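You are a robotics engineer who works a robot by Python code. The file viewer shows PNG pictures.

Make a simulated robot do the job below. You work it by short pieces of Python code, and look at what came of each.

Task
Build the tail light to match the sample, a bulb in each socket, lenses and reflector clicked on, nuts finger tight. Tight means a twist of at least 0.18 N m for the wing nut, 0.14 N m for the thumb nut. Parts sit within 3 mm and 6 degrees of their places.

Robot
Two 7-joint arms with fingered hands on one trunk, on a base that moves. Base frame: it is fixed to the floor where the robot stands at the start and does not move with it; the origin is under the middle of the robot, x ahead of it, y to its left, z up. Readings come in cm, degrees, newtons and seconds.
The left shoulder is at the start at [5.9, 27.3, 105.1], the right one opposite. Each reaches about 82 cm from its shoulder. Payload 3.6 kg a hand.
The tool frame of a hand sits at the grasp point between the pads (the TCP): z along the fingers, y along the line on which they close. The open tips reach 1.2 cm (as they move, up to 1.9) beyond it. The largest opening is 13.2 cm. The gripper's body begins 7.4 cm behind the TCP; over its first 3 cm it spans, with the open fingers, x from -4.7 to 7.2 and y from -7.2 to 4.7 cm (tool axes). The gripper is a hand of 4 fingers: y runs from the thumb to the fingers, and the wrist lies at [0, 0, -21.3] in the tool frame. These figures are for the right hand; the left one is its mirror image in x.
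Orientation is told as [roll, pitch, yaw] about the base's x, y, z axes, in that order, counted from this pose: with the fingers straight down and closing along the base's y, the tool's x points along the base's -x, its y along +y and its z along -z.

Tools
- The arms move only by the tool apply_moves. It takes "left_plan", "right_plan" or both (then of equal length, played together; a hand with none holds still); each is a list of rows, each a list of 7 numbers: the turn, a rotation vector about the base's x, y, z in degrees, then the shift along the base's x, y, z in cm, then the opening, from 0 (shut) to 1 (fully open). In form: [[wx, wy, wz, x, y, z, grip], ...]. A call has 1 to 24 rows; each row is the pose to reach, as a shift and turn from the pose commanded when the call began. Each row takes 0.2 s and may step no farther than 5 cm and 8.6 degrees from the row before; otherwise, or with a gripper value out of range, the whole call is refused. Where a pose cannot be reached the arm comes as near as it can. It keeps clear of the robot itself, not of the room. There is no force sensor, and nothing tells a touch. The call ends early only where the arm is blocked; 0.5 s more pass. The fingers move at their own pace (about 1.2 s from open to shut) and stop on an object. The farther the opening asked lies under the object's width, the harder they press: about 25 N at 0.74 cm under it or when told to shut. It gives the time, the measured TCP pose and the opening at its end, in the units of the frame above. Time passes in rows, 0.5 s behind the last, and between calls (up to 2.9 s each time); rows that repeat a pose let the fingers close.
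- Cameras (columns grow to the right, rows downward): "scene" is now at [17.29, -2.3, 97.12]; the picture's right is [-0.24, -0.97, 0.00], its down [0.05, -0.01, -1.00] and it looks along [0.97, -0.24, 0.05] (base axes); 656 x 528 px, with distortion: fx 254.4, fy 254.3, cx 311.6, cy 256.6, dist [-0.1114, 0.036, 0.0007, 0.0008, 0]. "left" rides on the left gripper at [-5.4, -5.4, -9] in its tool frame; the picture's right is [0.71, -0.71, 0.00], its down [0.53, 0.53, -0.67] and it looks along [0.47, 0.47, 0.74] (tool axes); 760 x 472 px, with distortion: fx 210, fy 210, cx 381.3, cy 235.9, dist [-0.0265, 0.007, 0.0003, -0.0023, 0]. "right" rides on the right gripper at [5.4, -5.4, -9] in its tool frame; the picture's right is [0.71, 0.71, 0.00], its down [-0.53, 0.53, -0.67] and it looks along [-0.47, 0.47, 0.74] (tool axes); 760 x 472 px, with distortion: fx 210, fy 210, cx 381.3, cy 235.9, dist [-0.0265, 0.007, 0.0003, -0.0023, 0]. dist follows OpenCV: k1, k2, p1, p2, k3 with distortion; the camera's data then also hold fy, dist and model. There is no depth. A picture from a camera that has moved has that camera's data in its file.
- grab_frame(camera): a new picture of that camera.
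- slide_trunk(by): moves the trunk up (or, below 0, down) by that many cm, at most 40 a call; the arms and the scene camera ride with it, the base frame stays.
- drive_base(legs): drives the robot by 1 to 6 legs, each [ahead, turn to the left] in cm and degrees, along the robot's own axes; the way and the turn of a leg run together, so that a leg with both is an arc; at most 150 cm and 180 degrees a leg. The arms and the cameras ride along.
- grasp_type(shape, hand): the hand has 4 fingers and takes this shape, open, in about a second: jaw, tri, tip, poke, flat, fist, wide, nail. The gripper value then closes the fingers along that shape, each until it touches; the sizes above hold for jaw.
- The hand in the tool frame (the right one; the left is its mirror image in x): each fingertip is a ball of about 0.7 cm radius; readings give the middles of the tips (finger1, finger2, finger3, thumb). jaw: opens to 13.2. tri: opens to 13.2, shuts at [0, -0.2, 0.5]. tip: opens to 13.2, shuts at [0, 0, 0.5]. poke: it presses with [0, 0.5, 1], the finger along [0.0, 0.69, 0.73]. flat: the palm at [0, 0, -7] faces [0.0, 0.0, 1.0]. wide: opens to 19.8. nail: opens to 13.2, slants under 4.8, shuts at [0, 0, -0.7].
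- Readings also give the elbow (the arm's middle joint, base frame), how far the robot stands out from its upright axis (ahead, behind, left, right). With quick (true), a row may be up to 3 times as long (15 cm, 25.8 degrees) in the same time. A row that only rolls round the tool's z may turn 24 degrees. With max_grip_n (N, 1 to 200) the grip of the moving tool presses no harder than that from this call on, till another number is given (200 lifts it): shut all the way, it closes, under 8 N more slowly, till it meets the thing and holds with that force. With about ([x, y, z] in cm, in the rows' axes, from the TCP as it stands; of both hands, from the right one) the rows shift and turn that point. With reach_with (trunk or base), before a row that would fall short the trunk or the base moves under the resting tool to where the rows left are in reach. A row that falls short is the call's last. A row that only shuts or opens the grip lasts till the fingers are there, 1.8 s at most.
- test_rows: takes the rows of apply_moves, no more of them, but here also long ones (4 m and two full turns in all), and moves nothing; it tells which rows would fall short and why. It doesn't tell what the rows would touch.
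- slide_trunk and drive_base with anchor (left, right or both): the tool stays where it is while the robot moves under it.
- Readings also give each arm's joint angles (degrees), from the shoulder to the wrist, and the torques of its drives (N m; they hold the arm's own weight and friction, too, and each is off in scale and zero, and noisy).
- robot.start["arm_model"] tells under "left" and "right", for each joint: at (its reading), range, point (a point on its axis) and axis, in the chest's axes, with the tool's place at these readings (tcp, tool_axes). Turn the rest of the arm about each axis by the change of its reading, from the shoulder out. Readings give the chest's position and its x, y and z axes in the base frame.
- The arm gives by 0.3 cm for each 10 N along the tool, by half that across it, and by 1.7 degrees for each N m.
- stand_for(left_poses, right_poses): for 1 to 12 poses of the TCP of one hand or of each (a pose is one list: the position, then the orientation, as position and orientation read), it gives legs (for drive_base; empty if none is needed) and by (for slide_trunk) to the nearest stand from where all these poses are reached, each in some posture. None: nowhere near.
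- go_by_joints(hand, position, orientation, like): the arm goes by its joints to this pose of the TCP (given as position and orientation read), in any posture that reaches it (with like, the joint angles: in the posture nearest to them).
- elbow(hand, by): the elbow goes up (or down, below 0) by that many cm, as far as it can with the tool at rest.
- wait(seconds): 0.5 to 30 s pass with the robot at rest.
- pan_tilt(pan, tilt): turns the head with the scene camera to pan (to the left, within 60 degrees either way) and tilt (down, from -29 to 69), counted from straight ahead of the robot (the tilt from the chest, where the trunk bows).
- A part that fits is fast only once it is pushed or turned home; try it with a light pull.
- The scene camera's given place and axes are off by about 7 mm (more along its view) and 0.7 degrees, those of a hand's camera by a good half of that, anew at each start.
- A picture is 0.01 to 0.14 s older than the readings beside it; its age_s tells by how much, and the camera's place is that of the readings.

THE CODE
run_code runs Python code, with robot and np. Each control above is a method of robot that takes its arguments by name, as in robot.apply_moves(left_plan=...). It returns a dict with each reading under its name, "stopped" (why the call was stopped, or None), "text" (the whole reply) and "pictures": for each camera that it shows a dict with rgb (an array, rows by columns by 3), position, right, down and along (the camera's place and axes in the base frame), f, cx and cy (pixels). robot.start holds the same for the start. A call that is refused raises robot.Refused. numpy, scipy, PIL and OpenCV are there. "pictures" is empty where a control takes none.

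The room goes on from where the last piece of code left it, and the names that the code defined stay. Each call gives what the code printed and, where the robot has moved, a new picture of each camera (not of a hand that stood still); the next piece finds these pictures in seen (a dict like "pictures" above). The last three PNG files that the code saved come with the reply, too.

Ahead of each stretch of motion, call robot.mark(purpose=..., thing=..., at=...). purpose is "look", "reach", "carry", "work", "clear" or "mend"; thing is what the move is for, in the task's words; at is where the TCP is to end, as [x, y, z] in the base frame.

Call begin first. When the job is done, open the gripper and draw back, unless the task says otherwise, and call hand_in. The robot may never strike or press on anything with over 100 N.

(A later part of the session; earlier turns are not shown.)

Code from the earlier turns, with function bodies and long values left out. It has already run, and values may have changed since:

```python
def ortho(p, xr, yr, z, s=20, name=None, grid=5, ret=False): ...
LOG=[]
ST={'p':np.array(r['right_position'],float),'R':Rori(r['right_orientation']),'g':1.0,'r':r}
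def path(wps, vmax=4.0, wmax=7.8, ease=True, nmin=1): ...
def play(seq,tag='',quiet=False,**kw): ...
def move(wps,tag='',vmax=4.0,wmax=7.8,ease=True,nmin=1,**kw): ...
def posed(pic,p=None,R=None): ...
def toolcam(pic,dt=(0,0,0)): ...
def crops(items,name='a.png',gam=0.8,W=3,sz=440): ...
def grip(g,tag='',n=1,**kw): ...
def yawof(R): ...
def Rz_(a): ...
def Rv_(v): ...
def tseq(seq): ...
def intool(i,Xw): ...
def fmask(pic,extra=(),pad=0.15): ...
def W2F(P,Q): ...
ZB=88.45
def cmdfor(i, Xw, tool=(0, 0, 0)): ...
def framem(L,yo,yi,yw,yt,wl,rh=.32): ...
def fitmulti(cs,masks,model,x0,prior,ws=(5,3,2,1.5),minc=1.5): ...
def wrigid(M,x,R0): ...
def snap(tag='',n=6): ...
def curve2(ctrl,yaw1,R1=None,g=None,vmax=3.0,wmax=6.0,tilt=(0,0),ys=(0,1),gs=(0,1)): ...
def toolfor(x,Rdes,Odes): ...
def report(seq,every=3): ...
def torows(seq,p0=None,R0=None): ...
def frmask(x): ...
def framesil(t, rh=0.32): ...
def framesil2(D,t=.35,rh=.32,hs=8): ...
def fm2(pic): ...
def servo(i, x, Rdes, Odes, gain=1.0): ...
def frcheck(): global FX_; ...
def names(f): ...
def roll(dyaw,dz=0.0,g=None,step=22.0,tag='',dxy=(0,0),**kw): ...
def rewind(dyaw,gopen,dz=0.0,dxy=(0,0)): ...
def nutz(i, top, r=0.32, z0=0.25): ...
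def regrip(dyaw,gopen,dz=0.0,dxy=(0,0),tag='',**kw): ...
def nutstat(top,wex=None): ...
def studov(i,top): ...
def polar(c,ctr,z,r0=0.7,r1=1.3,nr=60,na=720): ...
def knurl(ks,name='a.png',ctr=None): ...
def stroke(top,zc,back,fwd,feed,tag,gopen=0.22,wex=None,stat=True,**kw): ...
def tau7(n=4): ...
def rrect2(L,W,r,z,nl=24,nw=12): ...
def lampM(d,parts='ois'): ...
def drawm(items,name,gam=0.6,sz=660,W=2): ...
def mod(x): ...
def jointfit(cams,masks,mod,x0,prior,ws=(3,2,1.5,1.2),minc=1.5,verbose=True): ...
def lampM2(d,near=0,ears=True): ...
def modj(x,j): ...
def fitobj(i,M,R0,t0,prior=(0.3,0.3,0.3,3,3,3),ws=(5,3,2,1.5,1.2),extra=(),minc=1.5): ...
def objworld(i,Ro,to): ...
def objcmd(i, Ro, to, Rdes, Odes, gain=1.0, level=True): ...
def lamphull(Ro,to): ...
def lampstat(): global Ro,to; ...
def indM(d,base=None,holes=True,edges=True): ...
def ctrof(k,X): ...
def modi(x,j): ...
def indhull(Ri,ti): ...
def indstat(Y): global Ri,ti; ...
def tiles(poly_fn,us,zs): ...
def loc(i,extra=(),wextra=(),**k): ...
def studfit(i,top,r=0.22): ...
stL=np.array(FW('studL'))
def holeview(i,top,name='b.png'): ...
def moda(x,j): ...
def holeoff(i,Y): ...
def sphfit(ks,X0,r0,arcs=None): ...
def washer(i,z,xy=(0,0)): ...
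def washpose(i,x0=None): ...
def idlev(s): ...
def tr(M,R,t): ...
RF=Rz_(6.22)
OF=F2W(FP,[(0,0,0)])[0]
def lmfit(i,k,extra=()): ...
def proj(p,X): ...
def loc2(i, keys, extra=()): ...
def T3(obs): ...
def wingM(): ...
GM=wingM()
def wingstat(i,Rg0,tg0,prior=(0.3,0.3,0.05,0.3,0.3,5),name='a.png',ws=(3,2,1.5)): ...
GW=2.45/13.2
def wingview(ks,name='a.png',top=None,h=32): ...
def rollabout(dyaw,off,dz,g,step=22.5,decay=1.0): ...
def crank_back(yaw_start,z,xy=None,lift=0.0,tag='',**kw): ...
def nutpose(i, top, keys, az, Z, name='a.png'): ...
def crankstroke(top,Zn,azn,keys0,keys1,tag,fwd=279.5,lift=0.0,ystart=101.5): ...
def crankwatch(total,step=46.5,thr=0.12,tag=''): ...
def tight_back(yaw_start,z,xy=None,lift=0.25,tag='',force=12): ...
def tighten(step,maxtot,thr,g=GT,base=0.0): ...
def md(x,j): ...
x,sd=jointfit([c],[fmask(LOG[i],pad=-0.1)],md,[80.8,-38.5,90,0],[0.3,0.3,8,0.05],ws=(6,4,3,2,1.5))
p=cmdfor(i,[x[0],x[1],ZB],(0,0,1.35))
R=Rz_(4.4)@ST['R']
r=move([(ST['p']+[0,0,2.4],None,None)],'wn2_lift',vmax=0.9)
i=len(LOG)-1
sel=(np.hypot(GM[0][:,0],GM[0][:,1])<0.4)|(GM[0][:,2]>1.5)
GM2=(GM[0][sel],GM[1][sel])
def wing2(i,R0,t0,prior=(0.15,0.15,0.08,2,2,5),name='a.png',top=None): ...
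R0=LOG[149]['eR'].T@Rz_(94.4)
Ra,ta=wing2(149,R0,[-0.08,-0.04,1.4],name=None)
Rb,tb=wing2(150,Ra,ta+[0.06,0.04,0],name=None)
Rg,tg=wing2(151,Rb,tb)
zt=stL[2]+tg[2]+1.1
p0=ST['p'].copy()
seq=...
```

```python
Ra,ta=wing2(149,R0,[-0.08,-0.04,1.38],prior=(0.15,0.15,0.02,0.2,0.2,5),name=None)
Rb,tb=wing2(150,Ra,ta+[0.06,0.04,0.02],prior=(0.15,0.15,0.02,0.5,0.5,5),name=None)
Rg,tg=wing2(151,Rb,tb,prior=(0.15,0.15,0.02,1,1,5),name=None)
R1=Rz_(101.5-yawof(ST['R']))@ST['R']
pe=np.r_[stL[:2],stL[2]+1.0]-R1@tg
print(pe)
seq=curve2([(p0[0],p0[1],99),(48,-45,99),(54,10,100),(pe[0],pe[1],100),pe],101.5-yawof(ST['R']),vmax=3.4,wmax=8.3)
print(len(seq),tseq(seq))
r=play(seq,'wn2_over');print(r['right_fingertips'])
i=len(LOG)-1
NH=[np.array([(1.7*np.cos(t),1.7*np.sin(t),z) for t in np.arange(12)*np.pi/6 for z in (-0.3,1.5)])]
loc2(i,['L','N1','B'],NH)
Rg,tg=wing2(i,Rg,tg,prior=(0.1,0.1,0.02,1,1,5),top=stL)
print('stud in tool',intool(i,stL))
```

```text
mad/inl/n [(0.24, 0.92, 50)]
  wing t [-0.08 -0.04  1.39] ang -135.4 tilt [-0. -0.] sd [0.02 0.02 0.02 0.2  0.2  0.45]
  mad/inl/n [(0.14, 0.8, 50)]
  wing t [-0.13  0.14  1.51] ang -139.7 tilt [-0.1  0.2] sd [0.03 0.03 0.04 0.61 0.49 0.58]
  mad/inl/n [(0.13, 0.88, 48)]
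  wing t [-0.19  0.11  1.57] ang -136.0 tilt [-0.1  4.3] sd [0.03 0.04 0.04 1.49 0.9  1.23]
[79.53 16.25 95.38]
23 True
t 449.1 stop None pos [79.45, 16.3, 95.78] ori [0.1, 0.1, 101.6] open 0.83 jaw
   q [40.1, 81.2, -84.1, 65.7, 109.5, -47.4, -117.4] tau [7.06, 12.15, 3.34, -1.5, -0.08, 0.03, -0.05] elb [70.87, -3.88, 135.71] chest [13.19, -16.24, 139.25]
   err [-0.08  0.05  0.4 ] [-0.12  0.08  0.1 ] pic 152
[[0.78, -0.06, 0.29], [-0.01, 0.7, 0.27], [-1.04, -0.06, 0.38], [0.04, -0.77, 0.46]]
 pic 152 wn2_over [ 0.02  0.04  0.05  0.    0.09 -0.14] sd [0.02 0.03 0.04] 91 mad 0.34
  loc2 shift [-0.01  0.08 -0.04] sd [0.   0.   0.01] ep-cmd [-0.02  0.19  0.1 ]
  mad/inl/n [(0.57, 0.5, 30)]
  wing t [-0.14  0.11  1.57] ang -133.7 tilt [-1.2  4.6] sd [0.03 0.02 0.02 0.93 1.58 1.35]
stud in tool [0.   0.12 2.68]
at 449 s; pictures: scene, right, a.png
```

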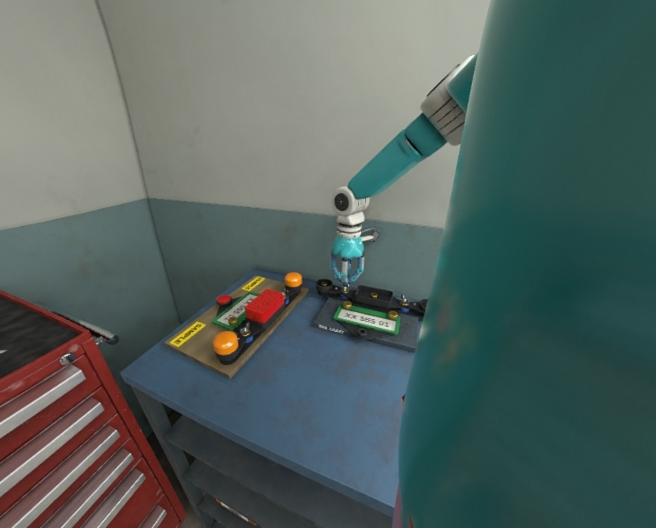

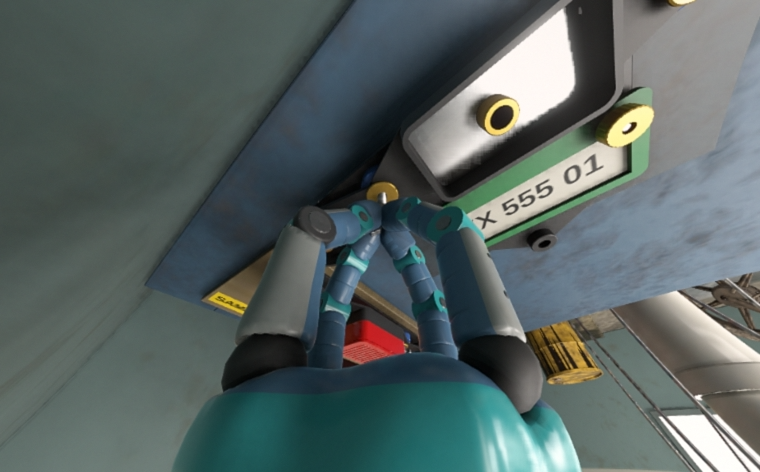

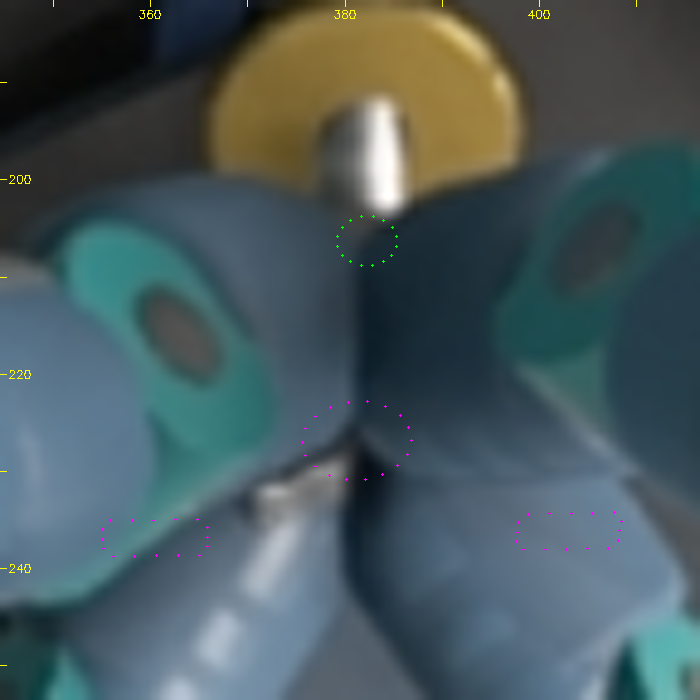

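```python
sc=[robot.grab_frame(camera='scene') for _ in range(8)]
print(sc[0].keys())
S=sc[0]['pictures']['scene'] if 'pictures' in sc[0] else sc[0]
avg=np.mean([(s['pictures']['scene'] if 'pictures' in s else s)['rgb'].astype(float) for s in sc],0).astype(np.uint8)
crops([({'rgb':avg},(348,282),24,[]),({'rgb':avg},(375,320),70,[]),(LOG[152],(381,225),50,[]),(LOG[152],(381,225),130,[])],'a.png',W=2,sz=660,gam=0.7)
```

```text
dict_keys(['stopped', 'text', 'taken', 'pictures'])
at 449 s; pictures: a.png
```

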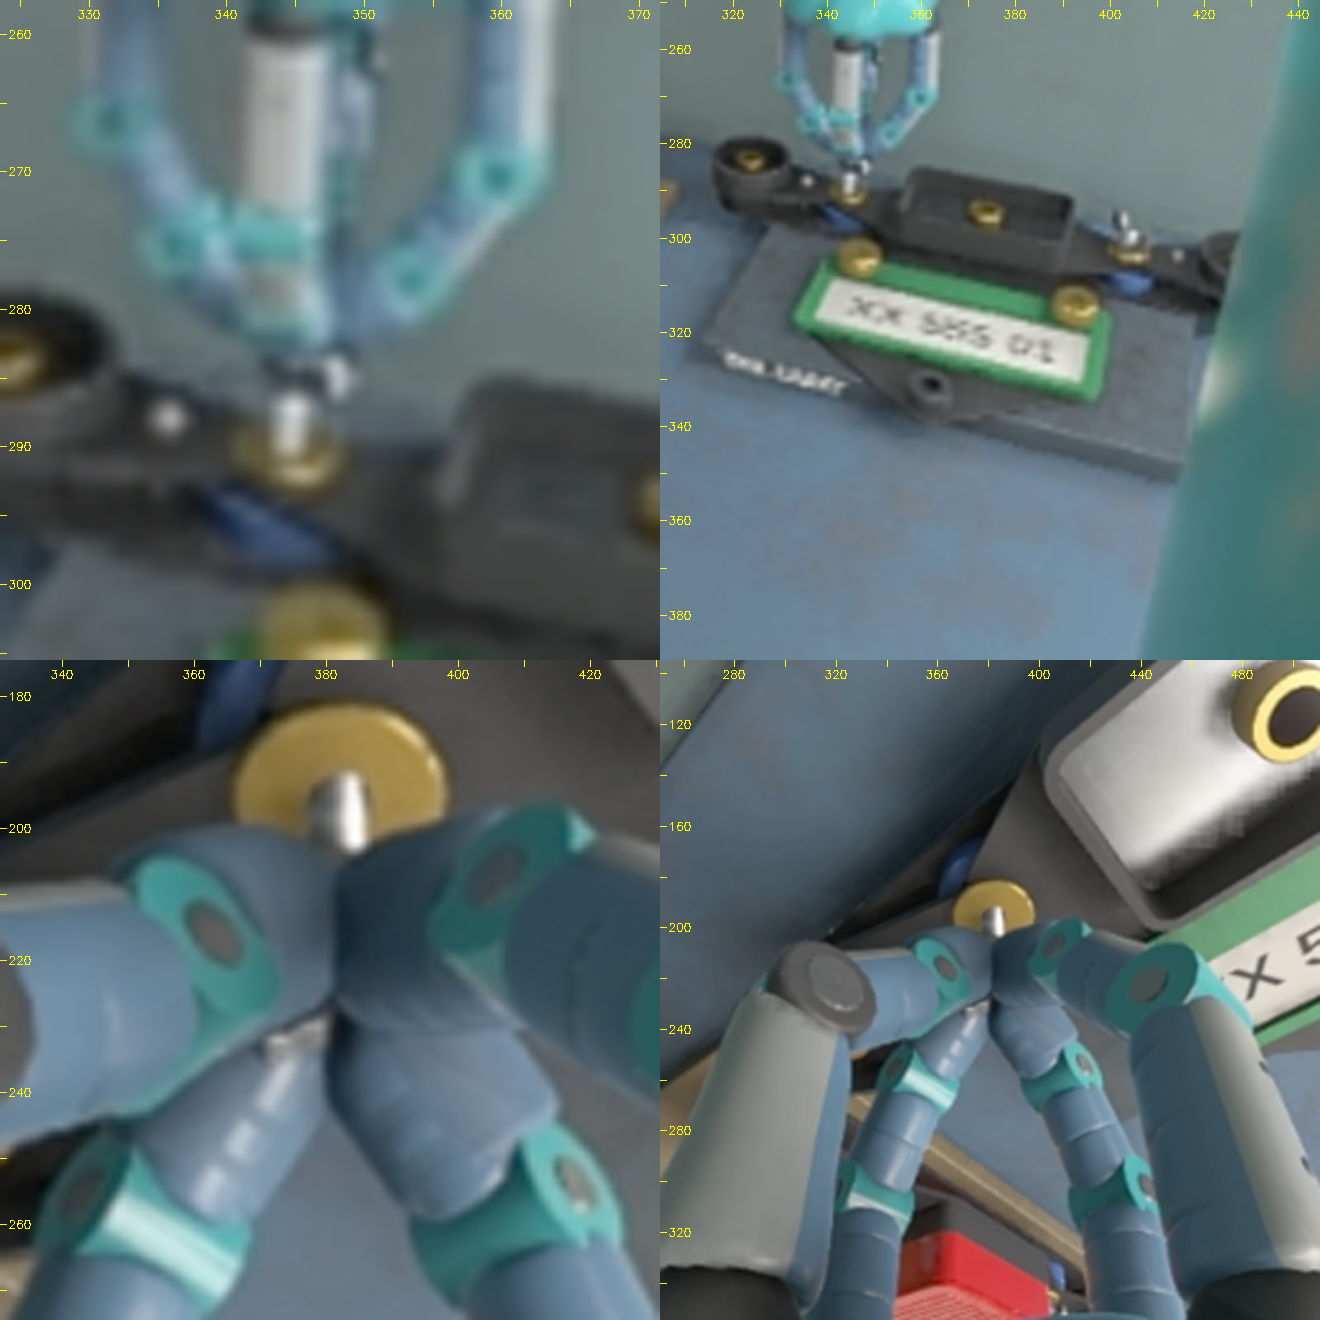

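```python
p0=ST['p'].copy()
SD=np.array([57.5,10.0])
seq=curve2([(p0[0],p0[1],97.6),(66,13,96.5),(SD[0],SD[1],94),(SD[0],SD[1],90.9)],0,vmax=2.8)
seq+=[(np.r_[SD,90.55],ST['R'].copy(),0.0),(np.r_[SD,90.3],ST['R'].copy(),0.0)]
report(seq,3)
print(np.array([np.r_[s[0],W2F(s[0])] for s in seq]).round(1))
ortho(posed(LOG[152]),(48,84),(-4,30),87.7,s=22,name='a.png')
```

```text
rows 12 test True maxstep [1. 3. 2. 9. 6. 2. 8.] wall [49.8 47.3] ikerr 0.00
[[  40.   83.  -85.   70.  108.  -46. -114.    0.   71.   -4.  137.]
 [  43.   87.  -90.   92.   92.  -41.  -90.    0.   72.   -5.  139.]
 [  44.   85.  -92.  106.   73.  -41.  -65.    0.   71.   -5.  138.]
 [  40.   78.  -93.  108.   59.  -42.  -50.    0.   70.   -3.  134.]
 [  40.   77.  -93.  107.   59.  -42.  -50.    0.   70.   -3.  134.]]
Traceback (most recent call last):
  File "code225", line 7, in <module>
    print(np.array([np.r_[s[0],W2F(s[0])] for s in seq]).round(1))
                               ~~~^^^^^^
TypeError: W2F() missing 1 required positional argument: 'Q'
at 449 s; pictures: scene
```

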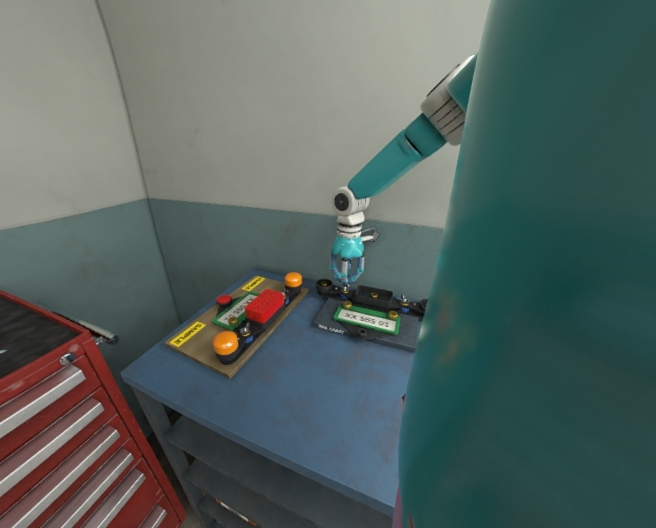

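```python
print(np.array([np.r_[s[0],RF.T@(s[0]-OF)] for s in seq]).round(1))
Sx=dict(S);Sx['rgb']=avg
print({k:v for k,v in Sx.items() if k!='rgb'})
ortho(Sx,(44,90),(-12,34),87.7,s=18,name='a.png')
```

```text
[[ 78.5  16.   96.2  -0.9   7.7   6.5]
 [ 75.9  15.3  96.5  -3.6   7.3   6.8]
 [ 73.2  14.6  96.4  -6.4   6.9   6.7]
 [ 70.5  13.9  96.2  -9.1   6.5   6.5]
 [ 67.9  13.2  95.8 -11.8   6.    6.1]
 [ 65.3  12.4  95.3 -14.5   5.6   5.6]
 [ 62.7  11.7  94.6 -17.1   5.1   4.9]
 [ 60.2  10.9  93.6 -19.6   4.6   3.9]
 [ 58.   10.2  92.1 -21.9   4.1   2.4]
 [ 57.5  10.   90.9 -22.4   4.    1.2]
 [ 57.5  10.   90.6 -22.4   4.    0.9]
 [ 57.5  10.   90.3 -22.4   4.    0.6]]
{'position': array([ 22.16,  -4.06, 129.79]), 'right': array([ 0.48, -0.88,  0.  ]), 'down': array([-0.37, -0.2 , -0.91]), 'along': array([ 0.8 ,  0.43, -0.42]), 'f': 254.4, 'cx': 311.6, 'cy': 256.6, 'fy': 254.3, 'dist': array([-0.11,  0.04,  0.  ,  0.  ,  0.  ]), 'model': 'radial', 'age_s': 0.038}
at 449 s; pictures: a.png
```

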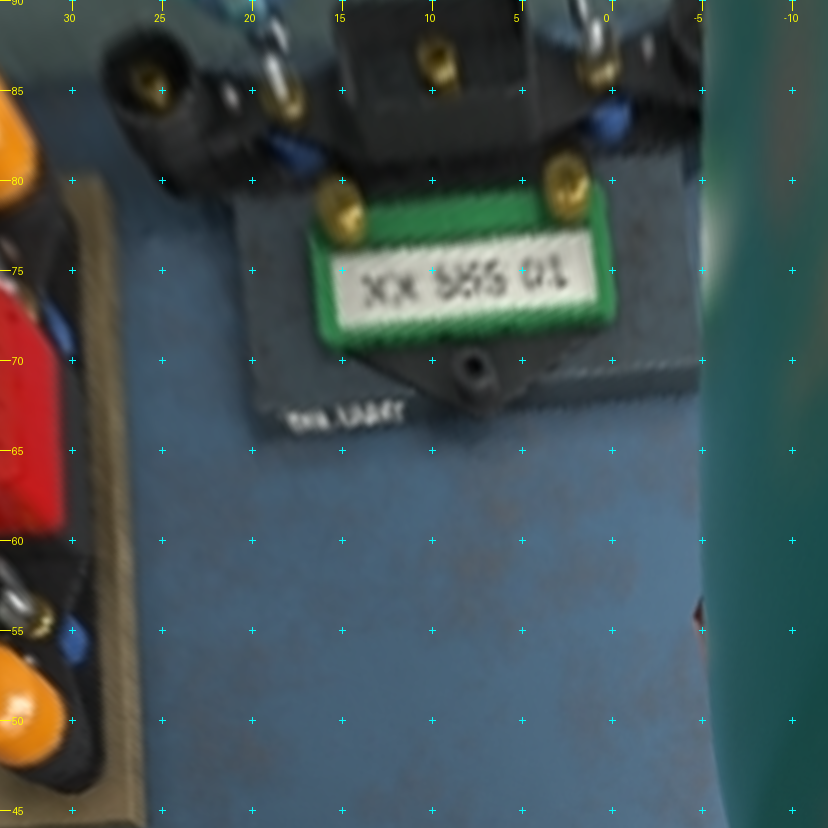

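```python
SD=np.array([60.0,12.0])
robot.mark(purpose='mend',thing='second wing nut',at=[60.0,12.0,90.3])
ST['p']=p0+[0,0,0.6]
seq=curve2([(p0[0]-1,p0[1],97.3),(67,14,96),(SD[0],SD[1],94.5),(SD[0],SD[1],90.9)],0,vmax=2.7)
ST['p']=p0.copy()
seq=[(p0+[0,0,0.6],ST['R'].copy(),0.0)]+seq+[(np.r_[SD,90.55],ST['R'].copy(),0.0),(np.r_[SD,90.3],ST['R'].copy(),0.0)]
print(tseq(seq))
r=play(seq,'wn2_set');print(r['right_fingertips'])
def scene_avg(n=8):
    sc=[robot.grab_frame(camera='scene')['pictures']['scene'] for _ in range(n)]
    S=dict(sc[0]);S['rgb']=np.mean([s['rgb'].astype(float) for s in sc],0).astype(np.uint8);return S
S=scene_avg()
crops([(S,proj(S,ST['p']-[0,0,1.5]).ravel(),24,[]),(LOG[-1],(381,218),50,[])],'a.png',W=2,sz=660,gam=0.7)
```

```text
True
t 452.2 stop None pos [59.94, 11.94, 90.6] ori [-0.1, 0.2, 101.6] open 0.77 jaw
   q [40.6, 77.5, -91.6, 101.9, 66.4, -41.1, -58.7] tau [7.04, 9.05, 3.43, 1.16, 0.02, -0.11, -0.03] elb [70.41, -3.01, 134.51] chest [13.12, -16.24, 139.39]
   err [-0.06 -0.06  0.3 ] [-0.18 -0.14  0.1 ] pic 153
[[0.83, -0.06, 0.46], [-0.01, 0.7, 0.27], [-0.97, 0.01, 0.51], [0.04, -0.77, 0.46]]
at 452 s; pictures: scene, right, a.png
```

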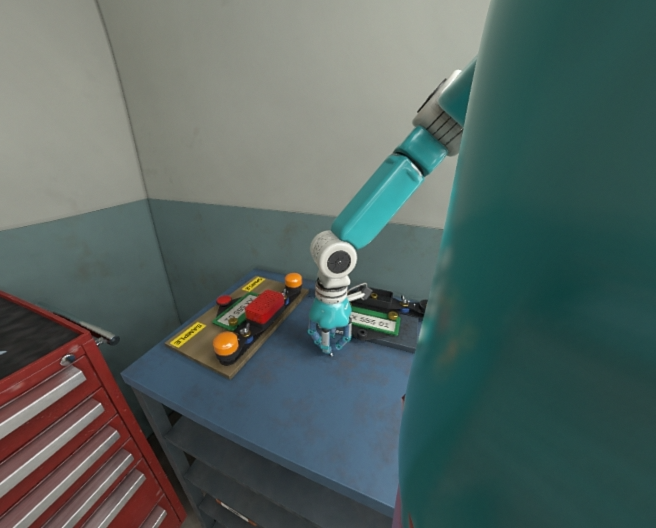

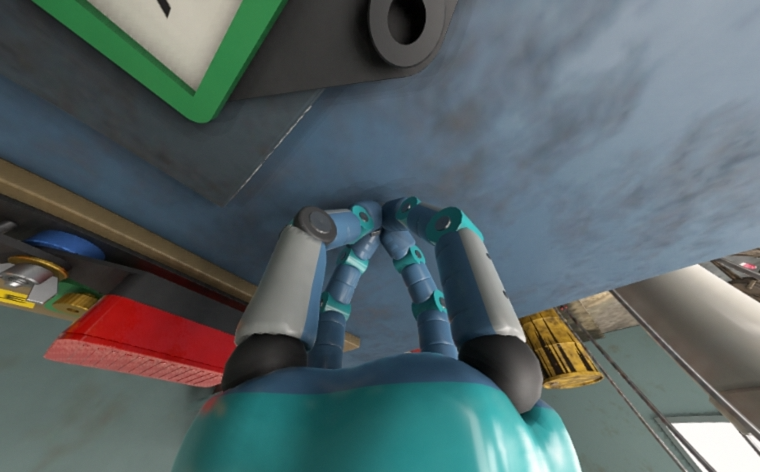

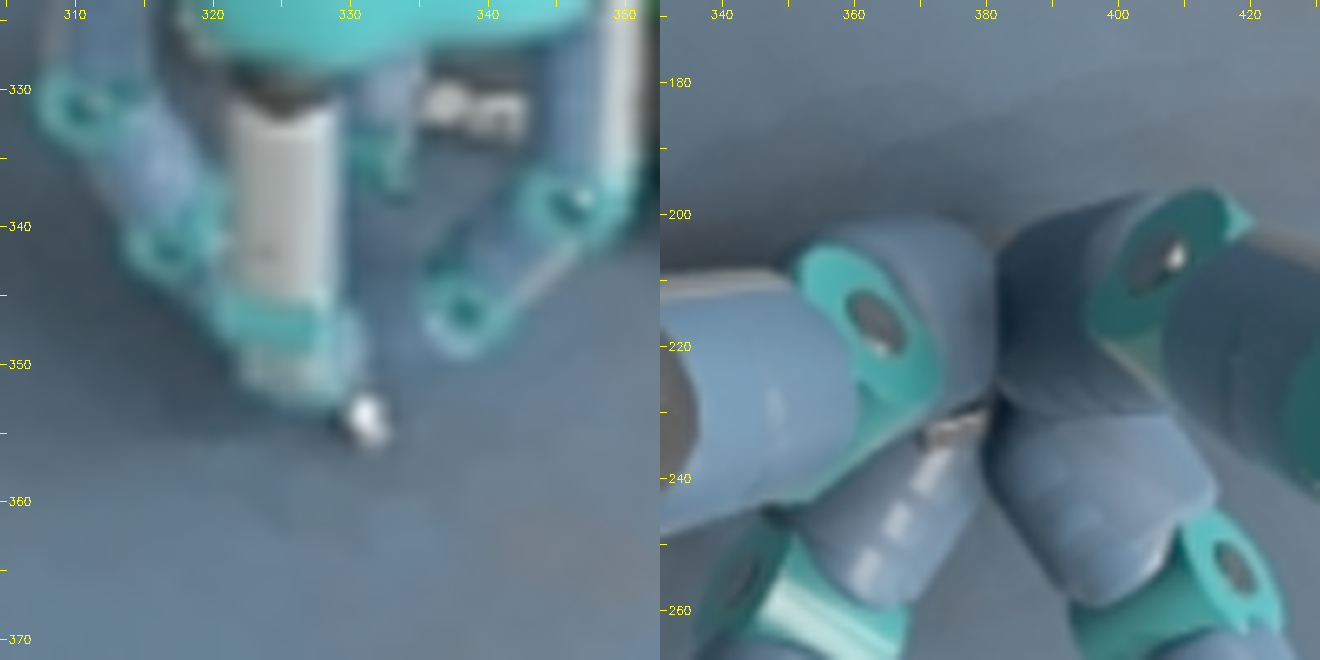

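```python
p=ST['p'].copy();R=ST['R'].copy()
r=play([(p-[0,0,0.25],R,0.0),(p-[0,0,0.3],R,0.08),(p-[0,0,0.3],R,0.18),(p-[0,0,0.1],R,0.30),(p+[0,0,0.3],R,0.36)],'wn2_setopen');print(r['right_fingertips'])
crops([(LOG[-1],(381,218),55,[])],'a.png',W=1,sz=800,gam=0.7)
```

```text
t 454.3 stop None pos [60.0, 12.01, 90.87] ori [-0.1, 0.2, 101.6] open 4.84 jaw
   q [40.7, 78.1, -91.4, 102.6, 66.3, -41.3, -58.5] tau [7.16, 9.34, 3.52, 1.26, 0.1, -0.15, -0.08] elb [70.33, -3.12, 134.7] chest [13.12, -16.25, 139.39]
   err [0.   0.01 0.27] [-0.18 -0.14  0.1 ] pic 154
[[2.95, 0.03, 0.55], [-0.06, 3.03, 0.55], [-2.95, 0.01, 0.52], [0.01, -2.99, 0.53]]
at 454 s; pictures: scene, right, a.png
```

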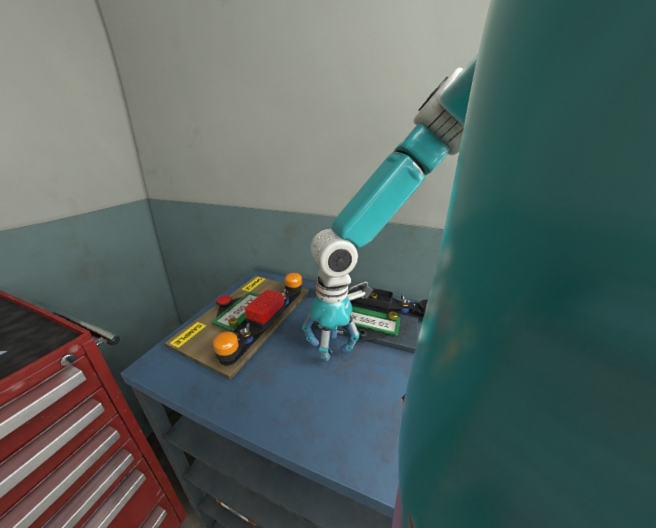

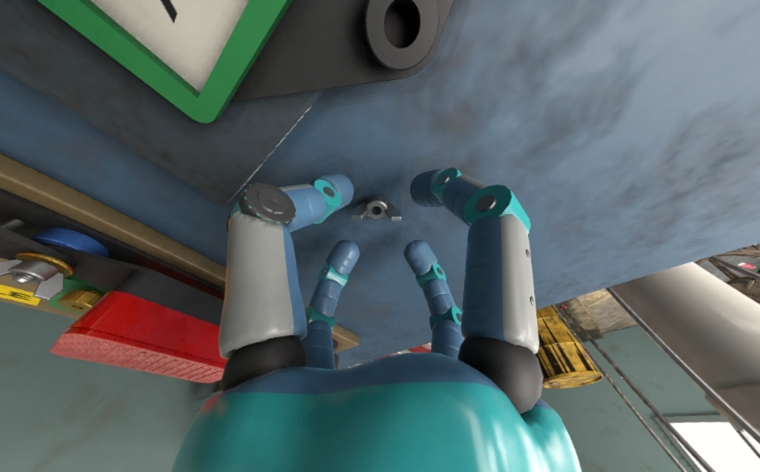

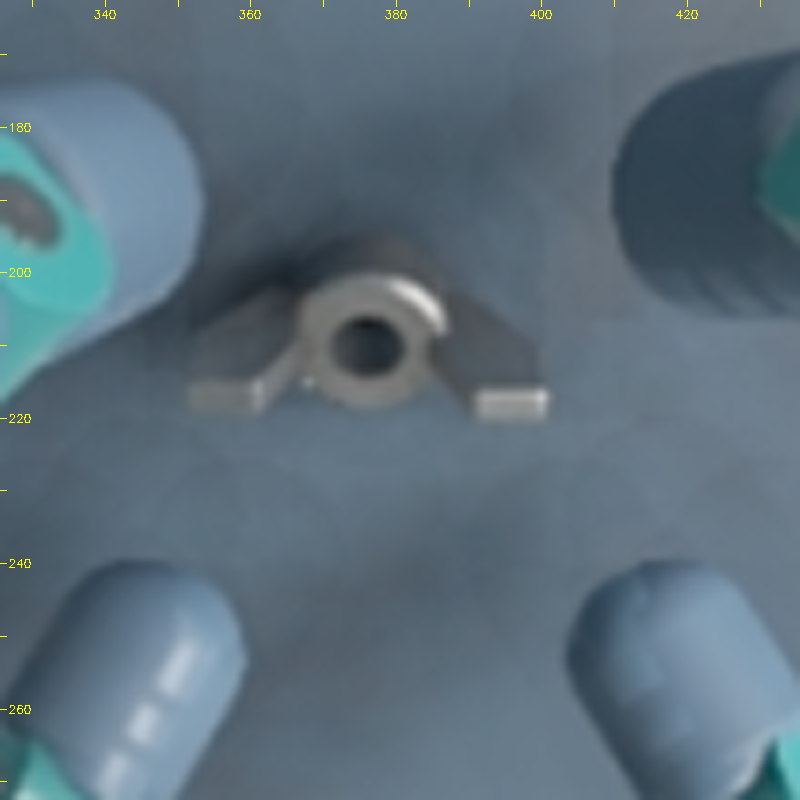

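```python
i=len(LOG)-1;c=posed(LOG[i])
def md(x,j): return tr(GM,Rz_(x[2]),np.r_[x[0],x[1],87.7+x[3]])
x,sd=jointfit([c],[fmask(LOG[i],pad=-0.1)],md,[60.2,12.3,55,0],[0.3,0.3,8,0.1],ws=(6,4,3,2,1.5));print(x,sd)
crops([(LOG[i],(378,210),34,[proj(c,md(x,0)[0])])],'a.png',W=1,sz=660)
```

```text
mad/inl/n [(0.18, 0.77, 71)]
[60.14 12.28 54.42 -0.1 ] [0.04 0.03 0.33 0.06]
at 454 s; pictures: a.png
```

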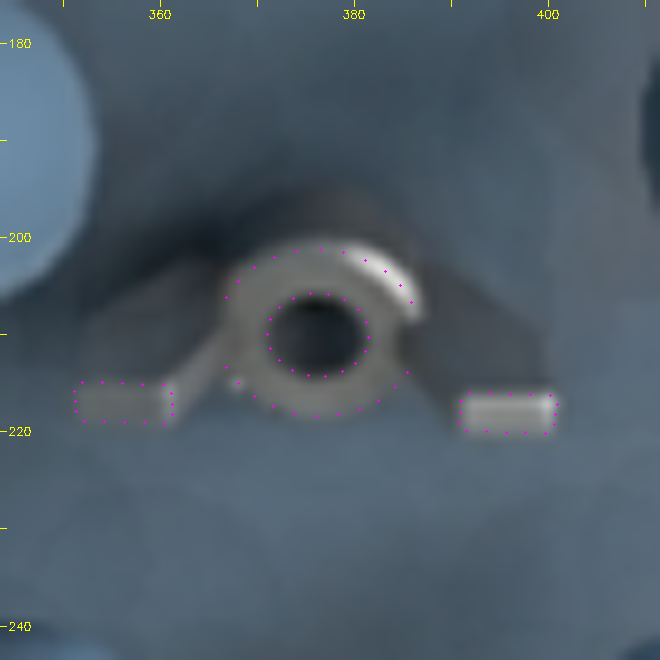

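```python
xa=x.copy();ia=i
p=cmdfor(i,[x[0],x[1],87.63],(0,0,1.8));print(p,LOG[i]['ep']-LOG[i]['cp0'])
p[2]=89.5
R=Rz_(144.4-yawof(ST['R']))@ST['R']
r=move([(p,R,0.31)],'wn2_low2',wmax=8.2);print(r['right_fingertips'])
i=len(LOG)-1
cams=[posed(LOG[ia]),posed(LOG[i])]
x,sd=jointfit(cams,[fmask(LOG[k],pad=-0.1) for k in (ia,i)],md,xa,[0.3,0.3,8,0.1],ws=(4,3,2,1.5));print(x,sd)
Rg=LOG[i]['eR'].T@Rz_(x[2]);tg=intool(i,[x[0],x[1],87.7+x[3]]);print(tg)
Rg,tg=wingstat(i,Rg,tg,prior=(0.2,0.2,0.04,0.3,0.3,5))
```

```text
[60.12 12.27 89.41] [0.02 0.01 0.02]
t 456.1 stop None pos [60.1, 12.22, 89.69] ori [0.1, 0.0, 144.3] open 4.06 jaw
   q [45.7, 76.1, -99.3, 100.0, 67.5, -37.2, -100.1] tau [7.69, 8.89, 2.94, 0.93, 0.06, -0.02, -0.06] elb [69.72, -1.68, 135.09] chest [13.12, -16.25, 139.42]
   err [-0.02 -0.05  0.19] [-0.08  0.06 -0.1 ] pic 155
[[2.76, -0.04, 0.63], [0.0, 2.74, 0.6], [-2.74, -0.06, 0.61], [0.06, -2.79, 0.46]]
  mad/inl/n [(0.39, 0.66, 71), (0.37, 0.72, 72)]
[60.13 12.3  53.94 -0.16] [0.01 0.01 0.34 0.02]
[-0.   -0.02  1.96]
  mad/inl/n [(0.26, 0.82, 72)]
  wing t [ 0.04 -0.04  1.94] angle to fingers -0.5 tilt [0.2 0.1] sd [0.03 0.03 0.04 0.29 0.63 0.52]
at 456 s; pictures: scene, right, a.png
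```

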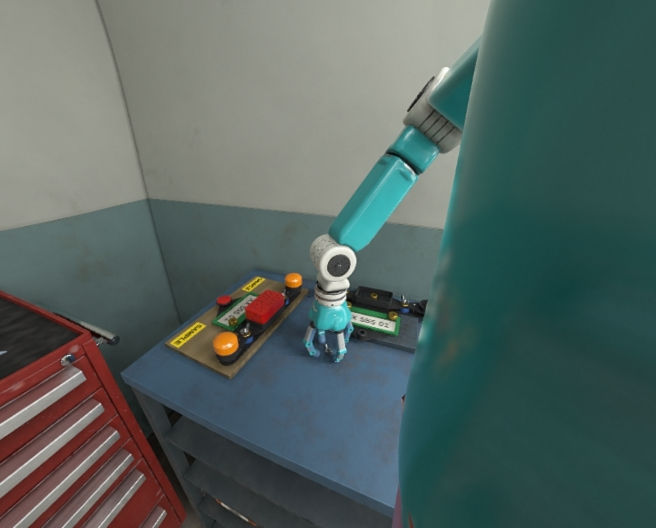

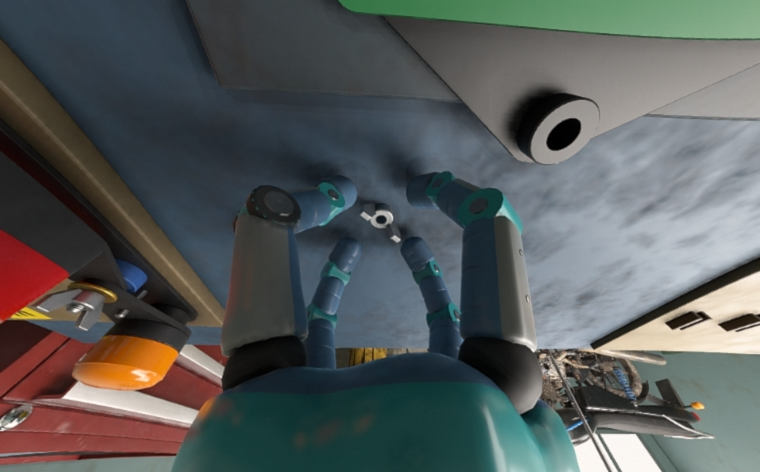

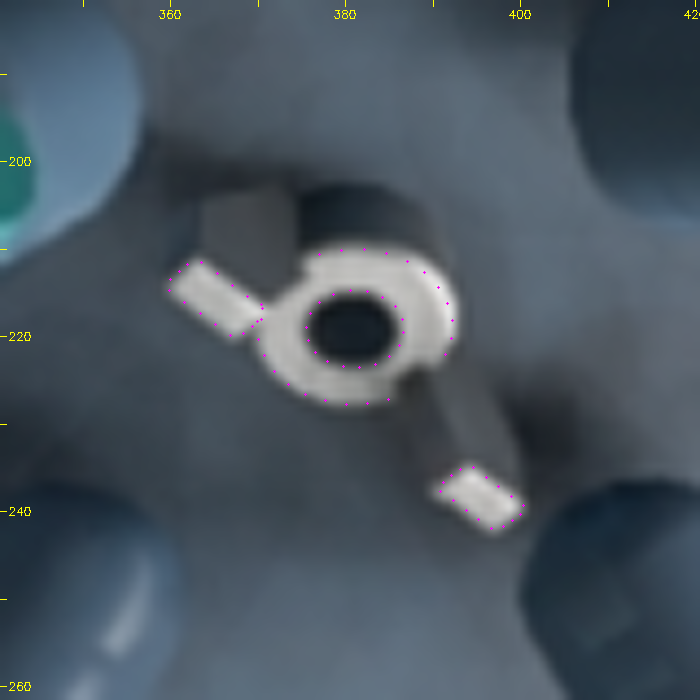

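```python
p=ST['p']-[0,0,0.16];R=ST['R'].copy()
r=play([(p,R,0.26),(p,R,GW)],'wn2_grip2');print(r['right_fingertips'])
robot.mark(purpose='carry',thing='second wing nut',at=[79.4,16.4,93.9])
r=move([(ST['p']+[0,0,2.2],None,None)],'wn2_lift2',vmax=0.9);print(r['right_fingertips'])
i=len(LOG)-1
tg0=tg-[0,0,0.16]
crops([(LOG[k],(381,218),40,[proj(toolcam(LOG[k]),GM[0]@Rg.T+tg0)]) for k in (i-1,i)],'a.png',W=2,sz=660,gam=0.7)
```

```text
t 457.4 stop None pos [60.08, 12.18, 89.68] ori [0.2, 0.0, 144.2] open 2.69 jaw
   q [45.5, 75.9, -99.3, 99.6, 67.5, -37.0, -100.1] tau [7.28, 8.13, 3.21, 0.94, 0.01, -0.06, -0.03] elb [69.74, -1.67, 135.08] chest [13.12, -16.24, 139.42]
   err [-0.04 -0.09  0.34] [-0.16  0.12 -0.2 ] pic 156
[[1.3, 0.03, 0.18], [-0.05, 1.92, 0.53], [-1.23, 0.02, 0.18], [0.02, -2.0, 0.46]]
t 459.1 stop None pos [60.08, 12.2, 91.61] ori [0.0, 0.0, 144.2] open 2.67 jaw
   q [47.1, 78.8, -98.8, 103.3, 68.2, -38.9, -100.2] tau [6.93, 8.88, 3.25, 1.23, -0.06, -0.11, -0.02] elb [70.46, -1.97, 136.35] chest [13.12, -16.24, 139.42]
   err [-0.04 -0.07  0.07] [ 0.   0.  -0.2] pic 157
[[1.3, 0.05, 0.28], [-0.04, 1.98, 0.5], [-1.19, 0.04, 0.25], [0.02, -2.0, 0.46]]
at 459 s; pictures: scene, right, a.png
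```

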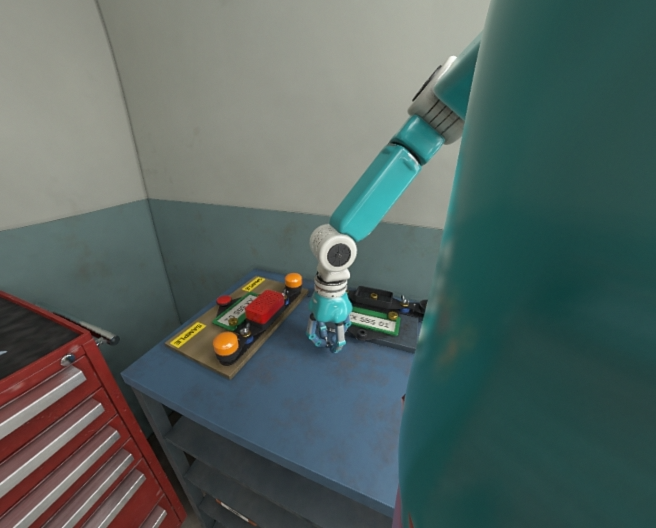

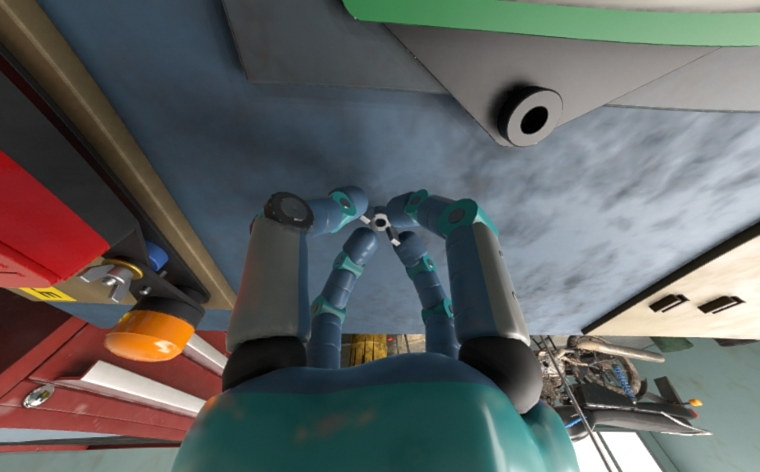

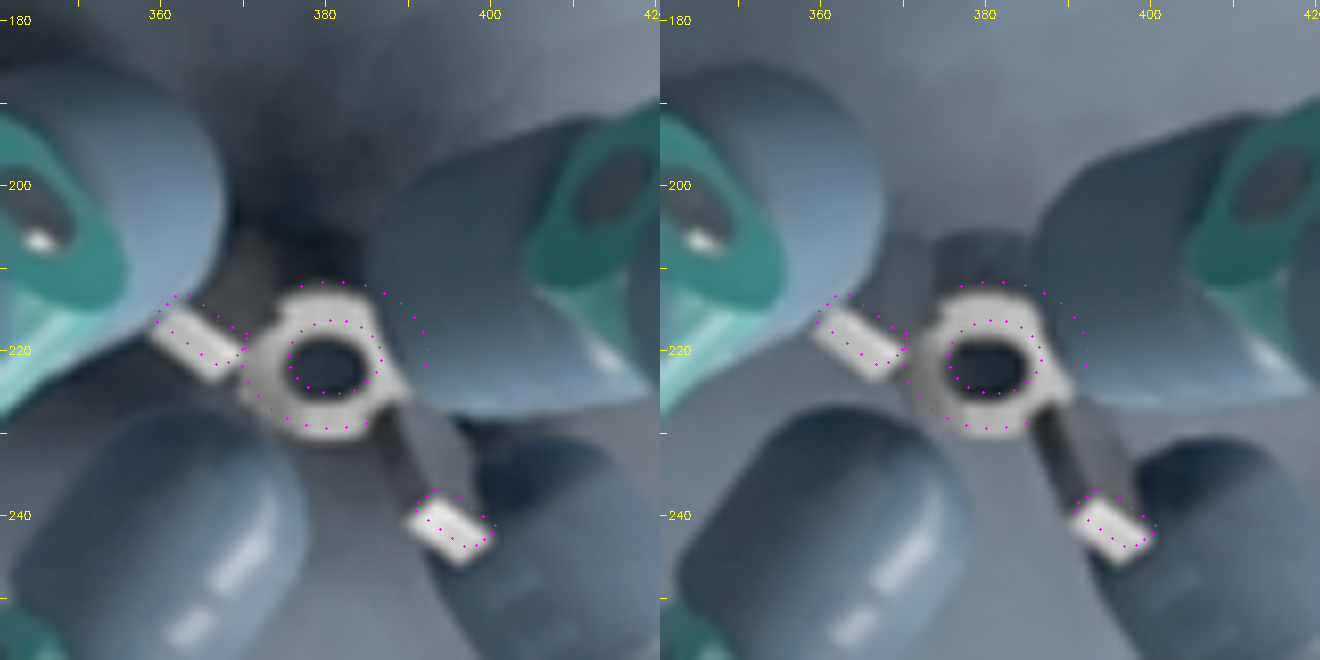

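```python
Rg,tg=wing2(i,Rg,tg0+[-0.05,0,-0.02],prior=(0.15,0.15,0.03,1,1,5),name=None)
p0=ST['p'].copy()
dy=101.5-yawof(ST['R']);R1=Rz_(dy)@ST['R']
pe=np.r_[stL[:2],stL[2]+0.9]-R1@tg-[0,0.08,0.05]
seq=curve2([(p0[0],p0[1],97.5),(72,15,97.5),(pe[0],pe[1],98),pe],dy,vmax=2.6,wmax=7,ys=(0,0.75))
report(seq,3);print(np.array([np.r_[RF.T@(s[0]-OF),yawof(s[1])] for s in seq]).round(1))
r=play(seq,'wn2_over2');print(r['right_fingertips'])
i=len(LOG)-1
loc2(i,['L','N1','B'],NH)
Rg,tg=wing2(i,Rg,tg,prior=(0.1,0.1,0.02,1,1,5),top=stL)
print('stud in tool',intool(i,stL))
```

```text
mad/inl/n [(0.21, 0.76, 50)]
  wing t [-0.05 -0.01  1.75] ang -89.9 tilt [0.3 0.9] sd [0.03 0.03 0.03 0.64 0.73 0.56]
rows 10 test True maxstep [2. 3. 1. 8. 6. 2. 6.] wall [50.7 48.2] ikerr 0.00
[[  48.   80.  -98.  104.   69.  -40.  -98.    0.   70.   -2.  137.]
 [  49.   87.  -96.   99.   85.  -40. -100.    0.   71.   -4.  140.]
 [  48.   87.  -94.   84.  102.  -42. -108.    0.   71.   -5.  140.]
 [  43.   80.  -91.   65.  113.  -45. -119.    0.   71.   -3.  136.]]
[[-19.4   6.    3.1 141.2]
 [-17.8   6.2   5.  134.6]
 [-15.5   6.4   6.1 128.9]
 [-13.1   6.7   6.8 123.9]
 [-10.6   6.9   7.2 119.1]
 [ -8.1   7.2   7.5 114.2]
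 [ -5.6   7.4   7.6 109. ]
 [ -3.1   7.6   7.4 102.9]
 [ -0.7   7.8   6.7 101.5]
 [ -0.    7.9   5.7 101.5]]
t 461.6 stop None pos [79.18, 16.1, 95.6] ori [-0.2, 0.0, 101.5] open 2.67 jaw
   q [43.4, 81.4, -90.5, 66.6, 112.1, -44.5, -117.4] tau [7.51, 11.35, 3.21, -1.77, -0.06, -0.04, -0.04] elb [70.99, -3.64, 136.65] chest [13.26, -16.24, 139.54]
   err [-0.21 -0.18  0.18] [ 0.04 -0.2   0.  ] pic 158
[[1.3, 0.05, 0.28], [-0.04, 1.98, 0.5], [-1.19, 0.04, 0.25], [0.02, -2.0, 0.46]]
 pic 158 wn2_over2 [ 0.03 -0.04 -0.    0.07 -0.03 -0.13] sd [0.02 0.03 0.04] 89 mad 0.37
  loc2 shift [-0.02  0.04 -0.06] sd [0.   0.   0.01] ep-cmd [-0.09 -0.07 -0.07]
  mad/inl/n [(0.21, 0.76, 50)]
  wing t [-0.07 -0.02  1.76] ang -91.2 tilt [0.6 0.1] sd [0.02 0.02 0.02 0.56 0.79 0.54]
stud in tool [-0.17 -0.12  2.53]
at 462 s; pictures: scene, right, a.png
```

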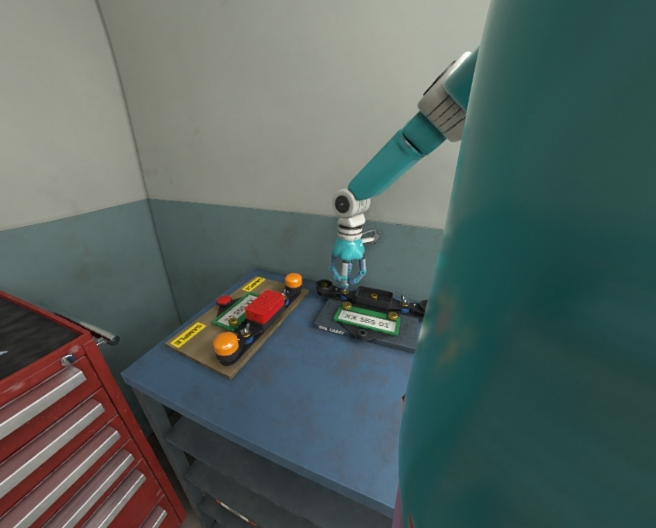

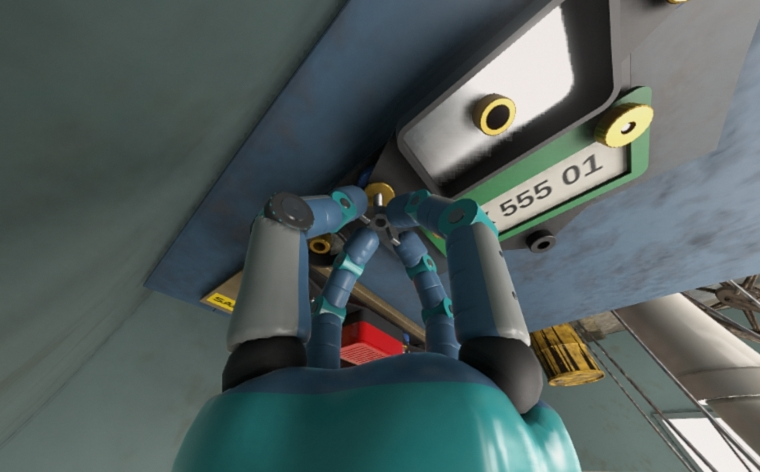

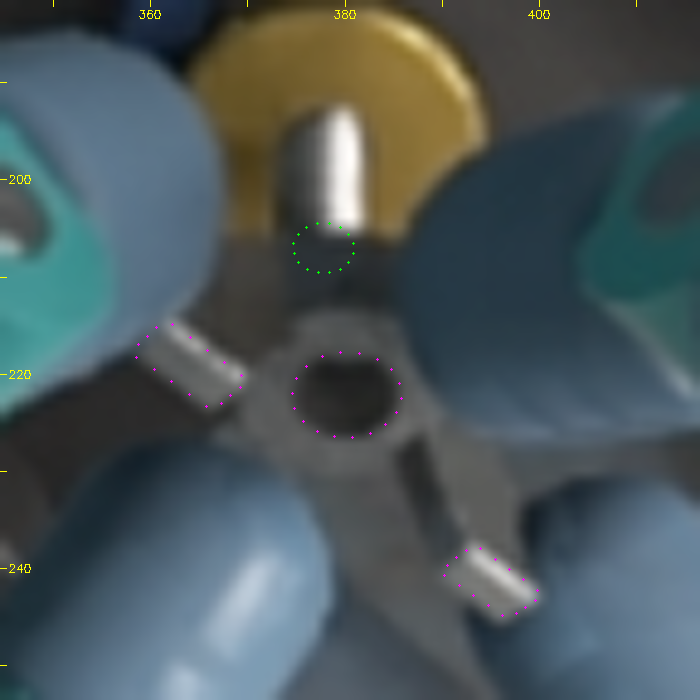

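```python
p=cmdfor(i,stL+[0,0,0.25],tg);print(p-ST['p'])
r=move([(p,None,None)],'wn2_near',vmax=0.3)
i=len(LOG)-1
loc2(i,['L','N1','B'],NH)
Rg,tg=wing2(i,Rg,tg,prior=(0.1,0.1,0.02,1,1,5),top=stL)
print('stud in tool',intool(i,stL),'diff',intool(i,stL)-tg)
```

```text
[ 0.08  0.13 -0.53]
t 462.7 stop None pos [79.37, 16.24, 95.16] ori [-0.3, 0.0, 101.5] open 2.67 jaw
   q [42.9, 80.3, -90.2, 65.0, 112.4, -44.6, -118.1] tau [7.25, 10.8, 3.48, -1.73, 0.08, -0.13, -0.06] elb [70.78, -3.15, 136.57] chest [13.26, -16.26, 139.54]
   err [-0.09 -0.17  0.27] [ 0.06 -0.29  0.  ] pic 159
 pic 159 wn2_near [-0.05 -0.01 -0.01  0.03 -0.02  0.02] sd [0.03 0.03 0.04] 84 mad 0.37
  loc2 shift [ 0.04  0.04 -0.01] sd [0.   0.   0.01] ep-cmd [-0.04 -0.03  0.  ]
  mad/inl/n [(0.23, 0.76, 50)]
  wing t [-0.07 -0.02  1.76] ang -91.1 tilt [0.9 0.1] sd [0.02 0.02 0.02 0.54 0.86 0.55]
stud in tool [-0.04  0.04  2.08] diff [0.03 0.06 0.32]
at 463 s; pictures: scene, right, a.png
```

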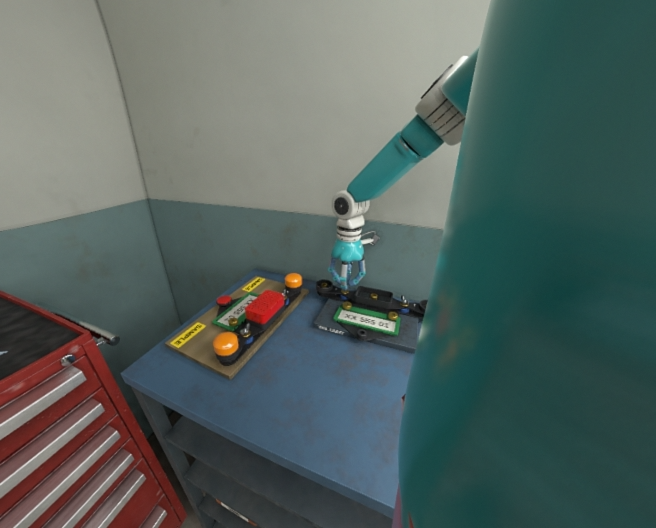

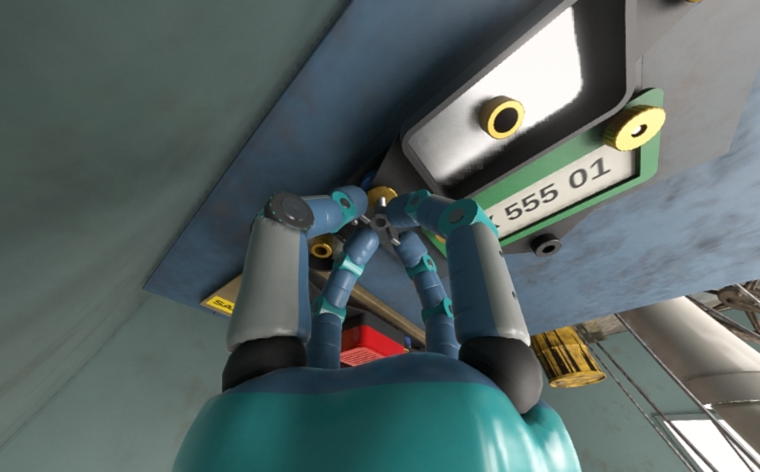

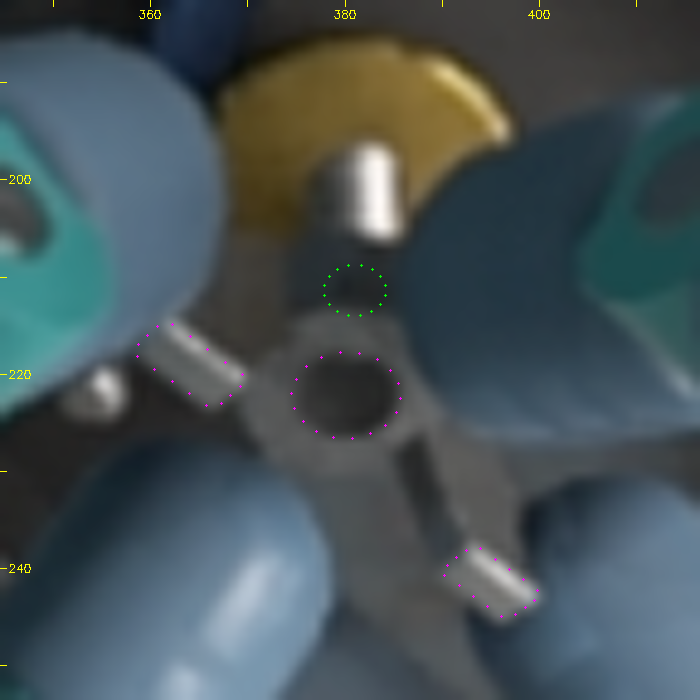

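```python
p=cmdfor(i,stL+[0,0,0.3],tg);p[:2]=ST['p'][:2]+0.7*(p[:2]-ST['p'][:2]);R=ST['R'].copy()
zs=[94.72,94.5,94.28,94.06,93.86]
r=play([(np.r_[p[:2],z],R,GW) for z in zs],'wn2_on');print(r['right_fingertips'])
i=len(LOG)-1
loc2(i,['L','N1','B'],NH)
Rg,tg=wing2(i,Rg,tg,prior=(0.1,0.1,0.1,1,1,5),top=stL)
print('stud in tool',intool(i,stL),'diff',intool(i,stL)-tg)
```

```text
t 464.1 stop None pos [79.56, 16.44, 94.08] ori [-0.3, 0.1, 101.5] open 2.58 jaw
   q [41.9, 78.4, -89.7, 62.6, 113.0, -44.3, -119.2] tau [7.36, 11.54, 3.33, -2.22, -0.05, 0.15, -0.06] elb [70.55, -2.85, 135.51] chest [13.24, -16.26, 139.54]
   err [0.13 0.06 0.22] [-0.04 -0.31  0.  ] pic 160
[[1.25, 0.01, 0.27], [0.04, 1.95, 0.57], [-1.19, 0.04, 0.25], [0.02, -1.91, 0.35]]
 pic 160 wn2_on [-0.02 -0.03 -0.    0.02  0.01  0.  ] sd [0.02 0.03 0.03] 74 mad 0.39
  loc2 shift [-0.03  0.05 -0.05] sd [0.   0.   0.01] ep-cmd [ 0.01  0.08 -0.06]
  mad/inl/n [(0.13, 0.72, 46)]
  wing t [-0.03  0.02  1.73] ang -89.8 tilt [ 0.7 -0.1] sd [0.04 0.04 0.07 0.57 0.58 0.47]
stud in tool [0.04 0.07 0.99] diff [ 0.07  0.04 -0.74]
at 465 s; pictures: scene, right, a.png
```

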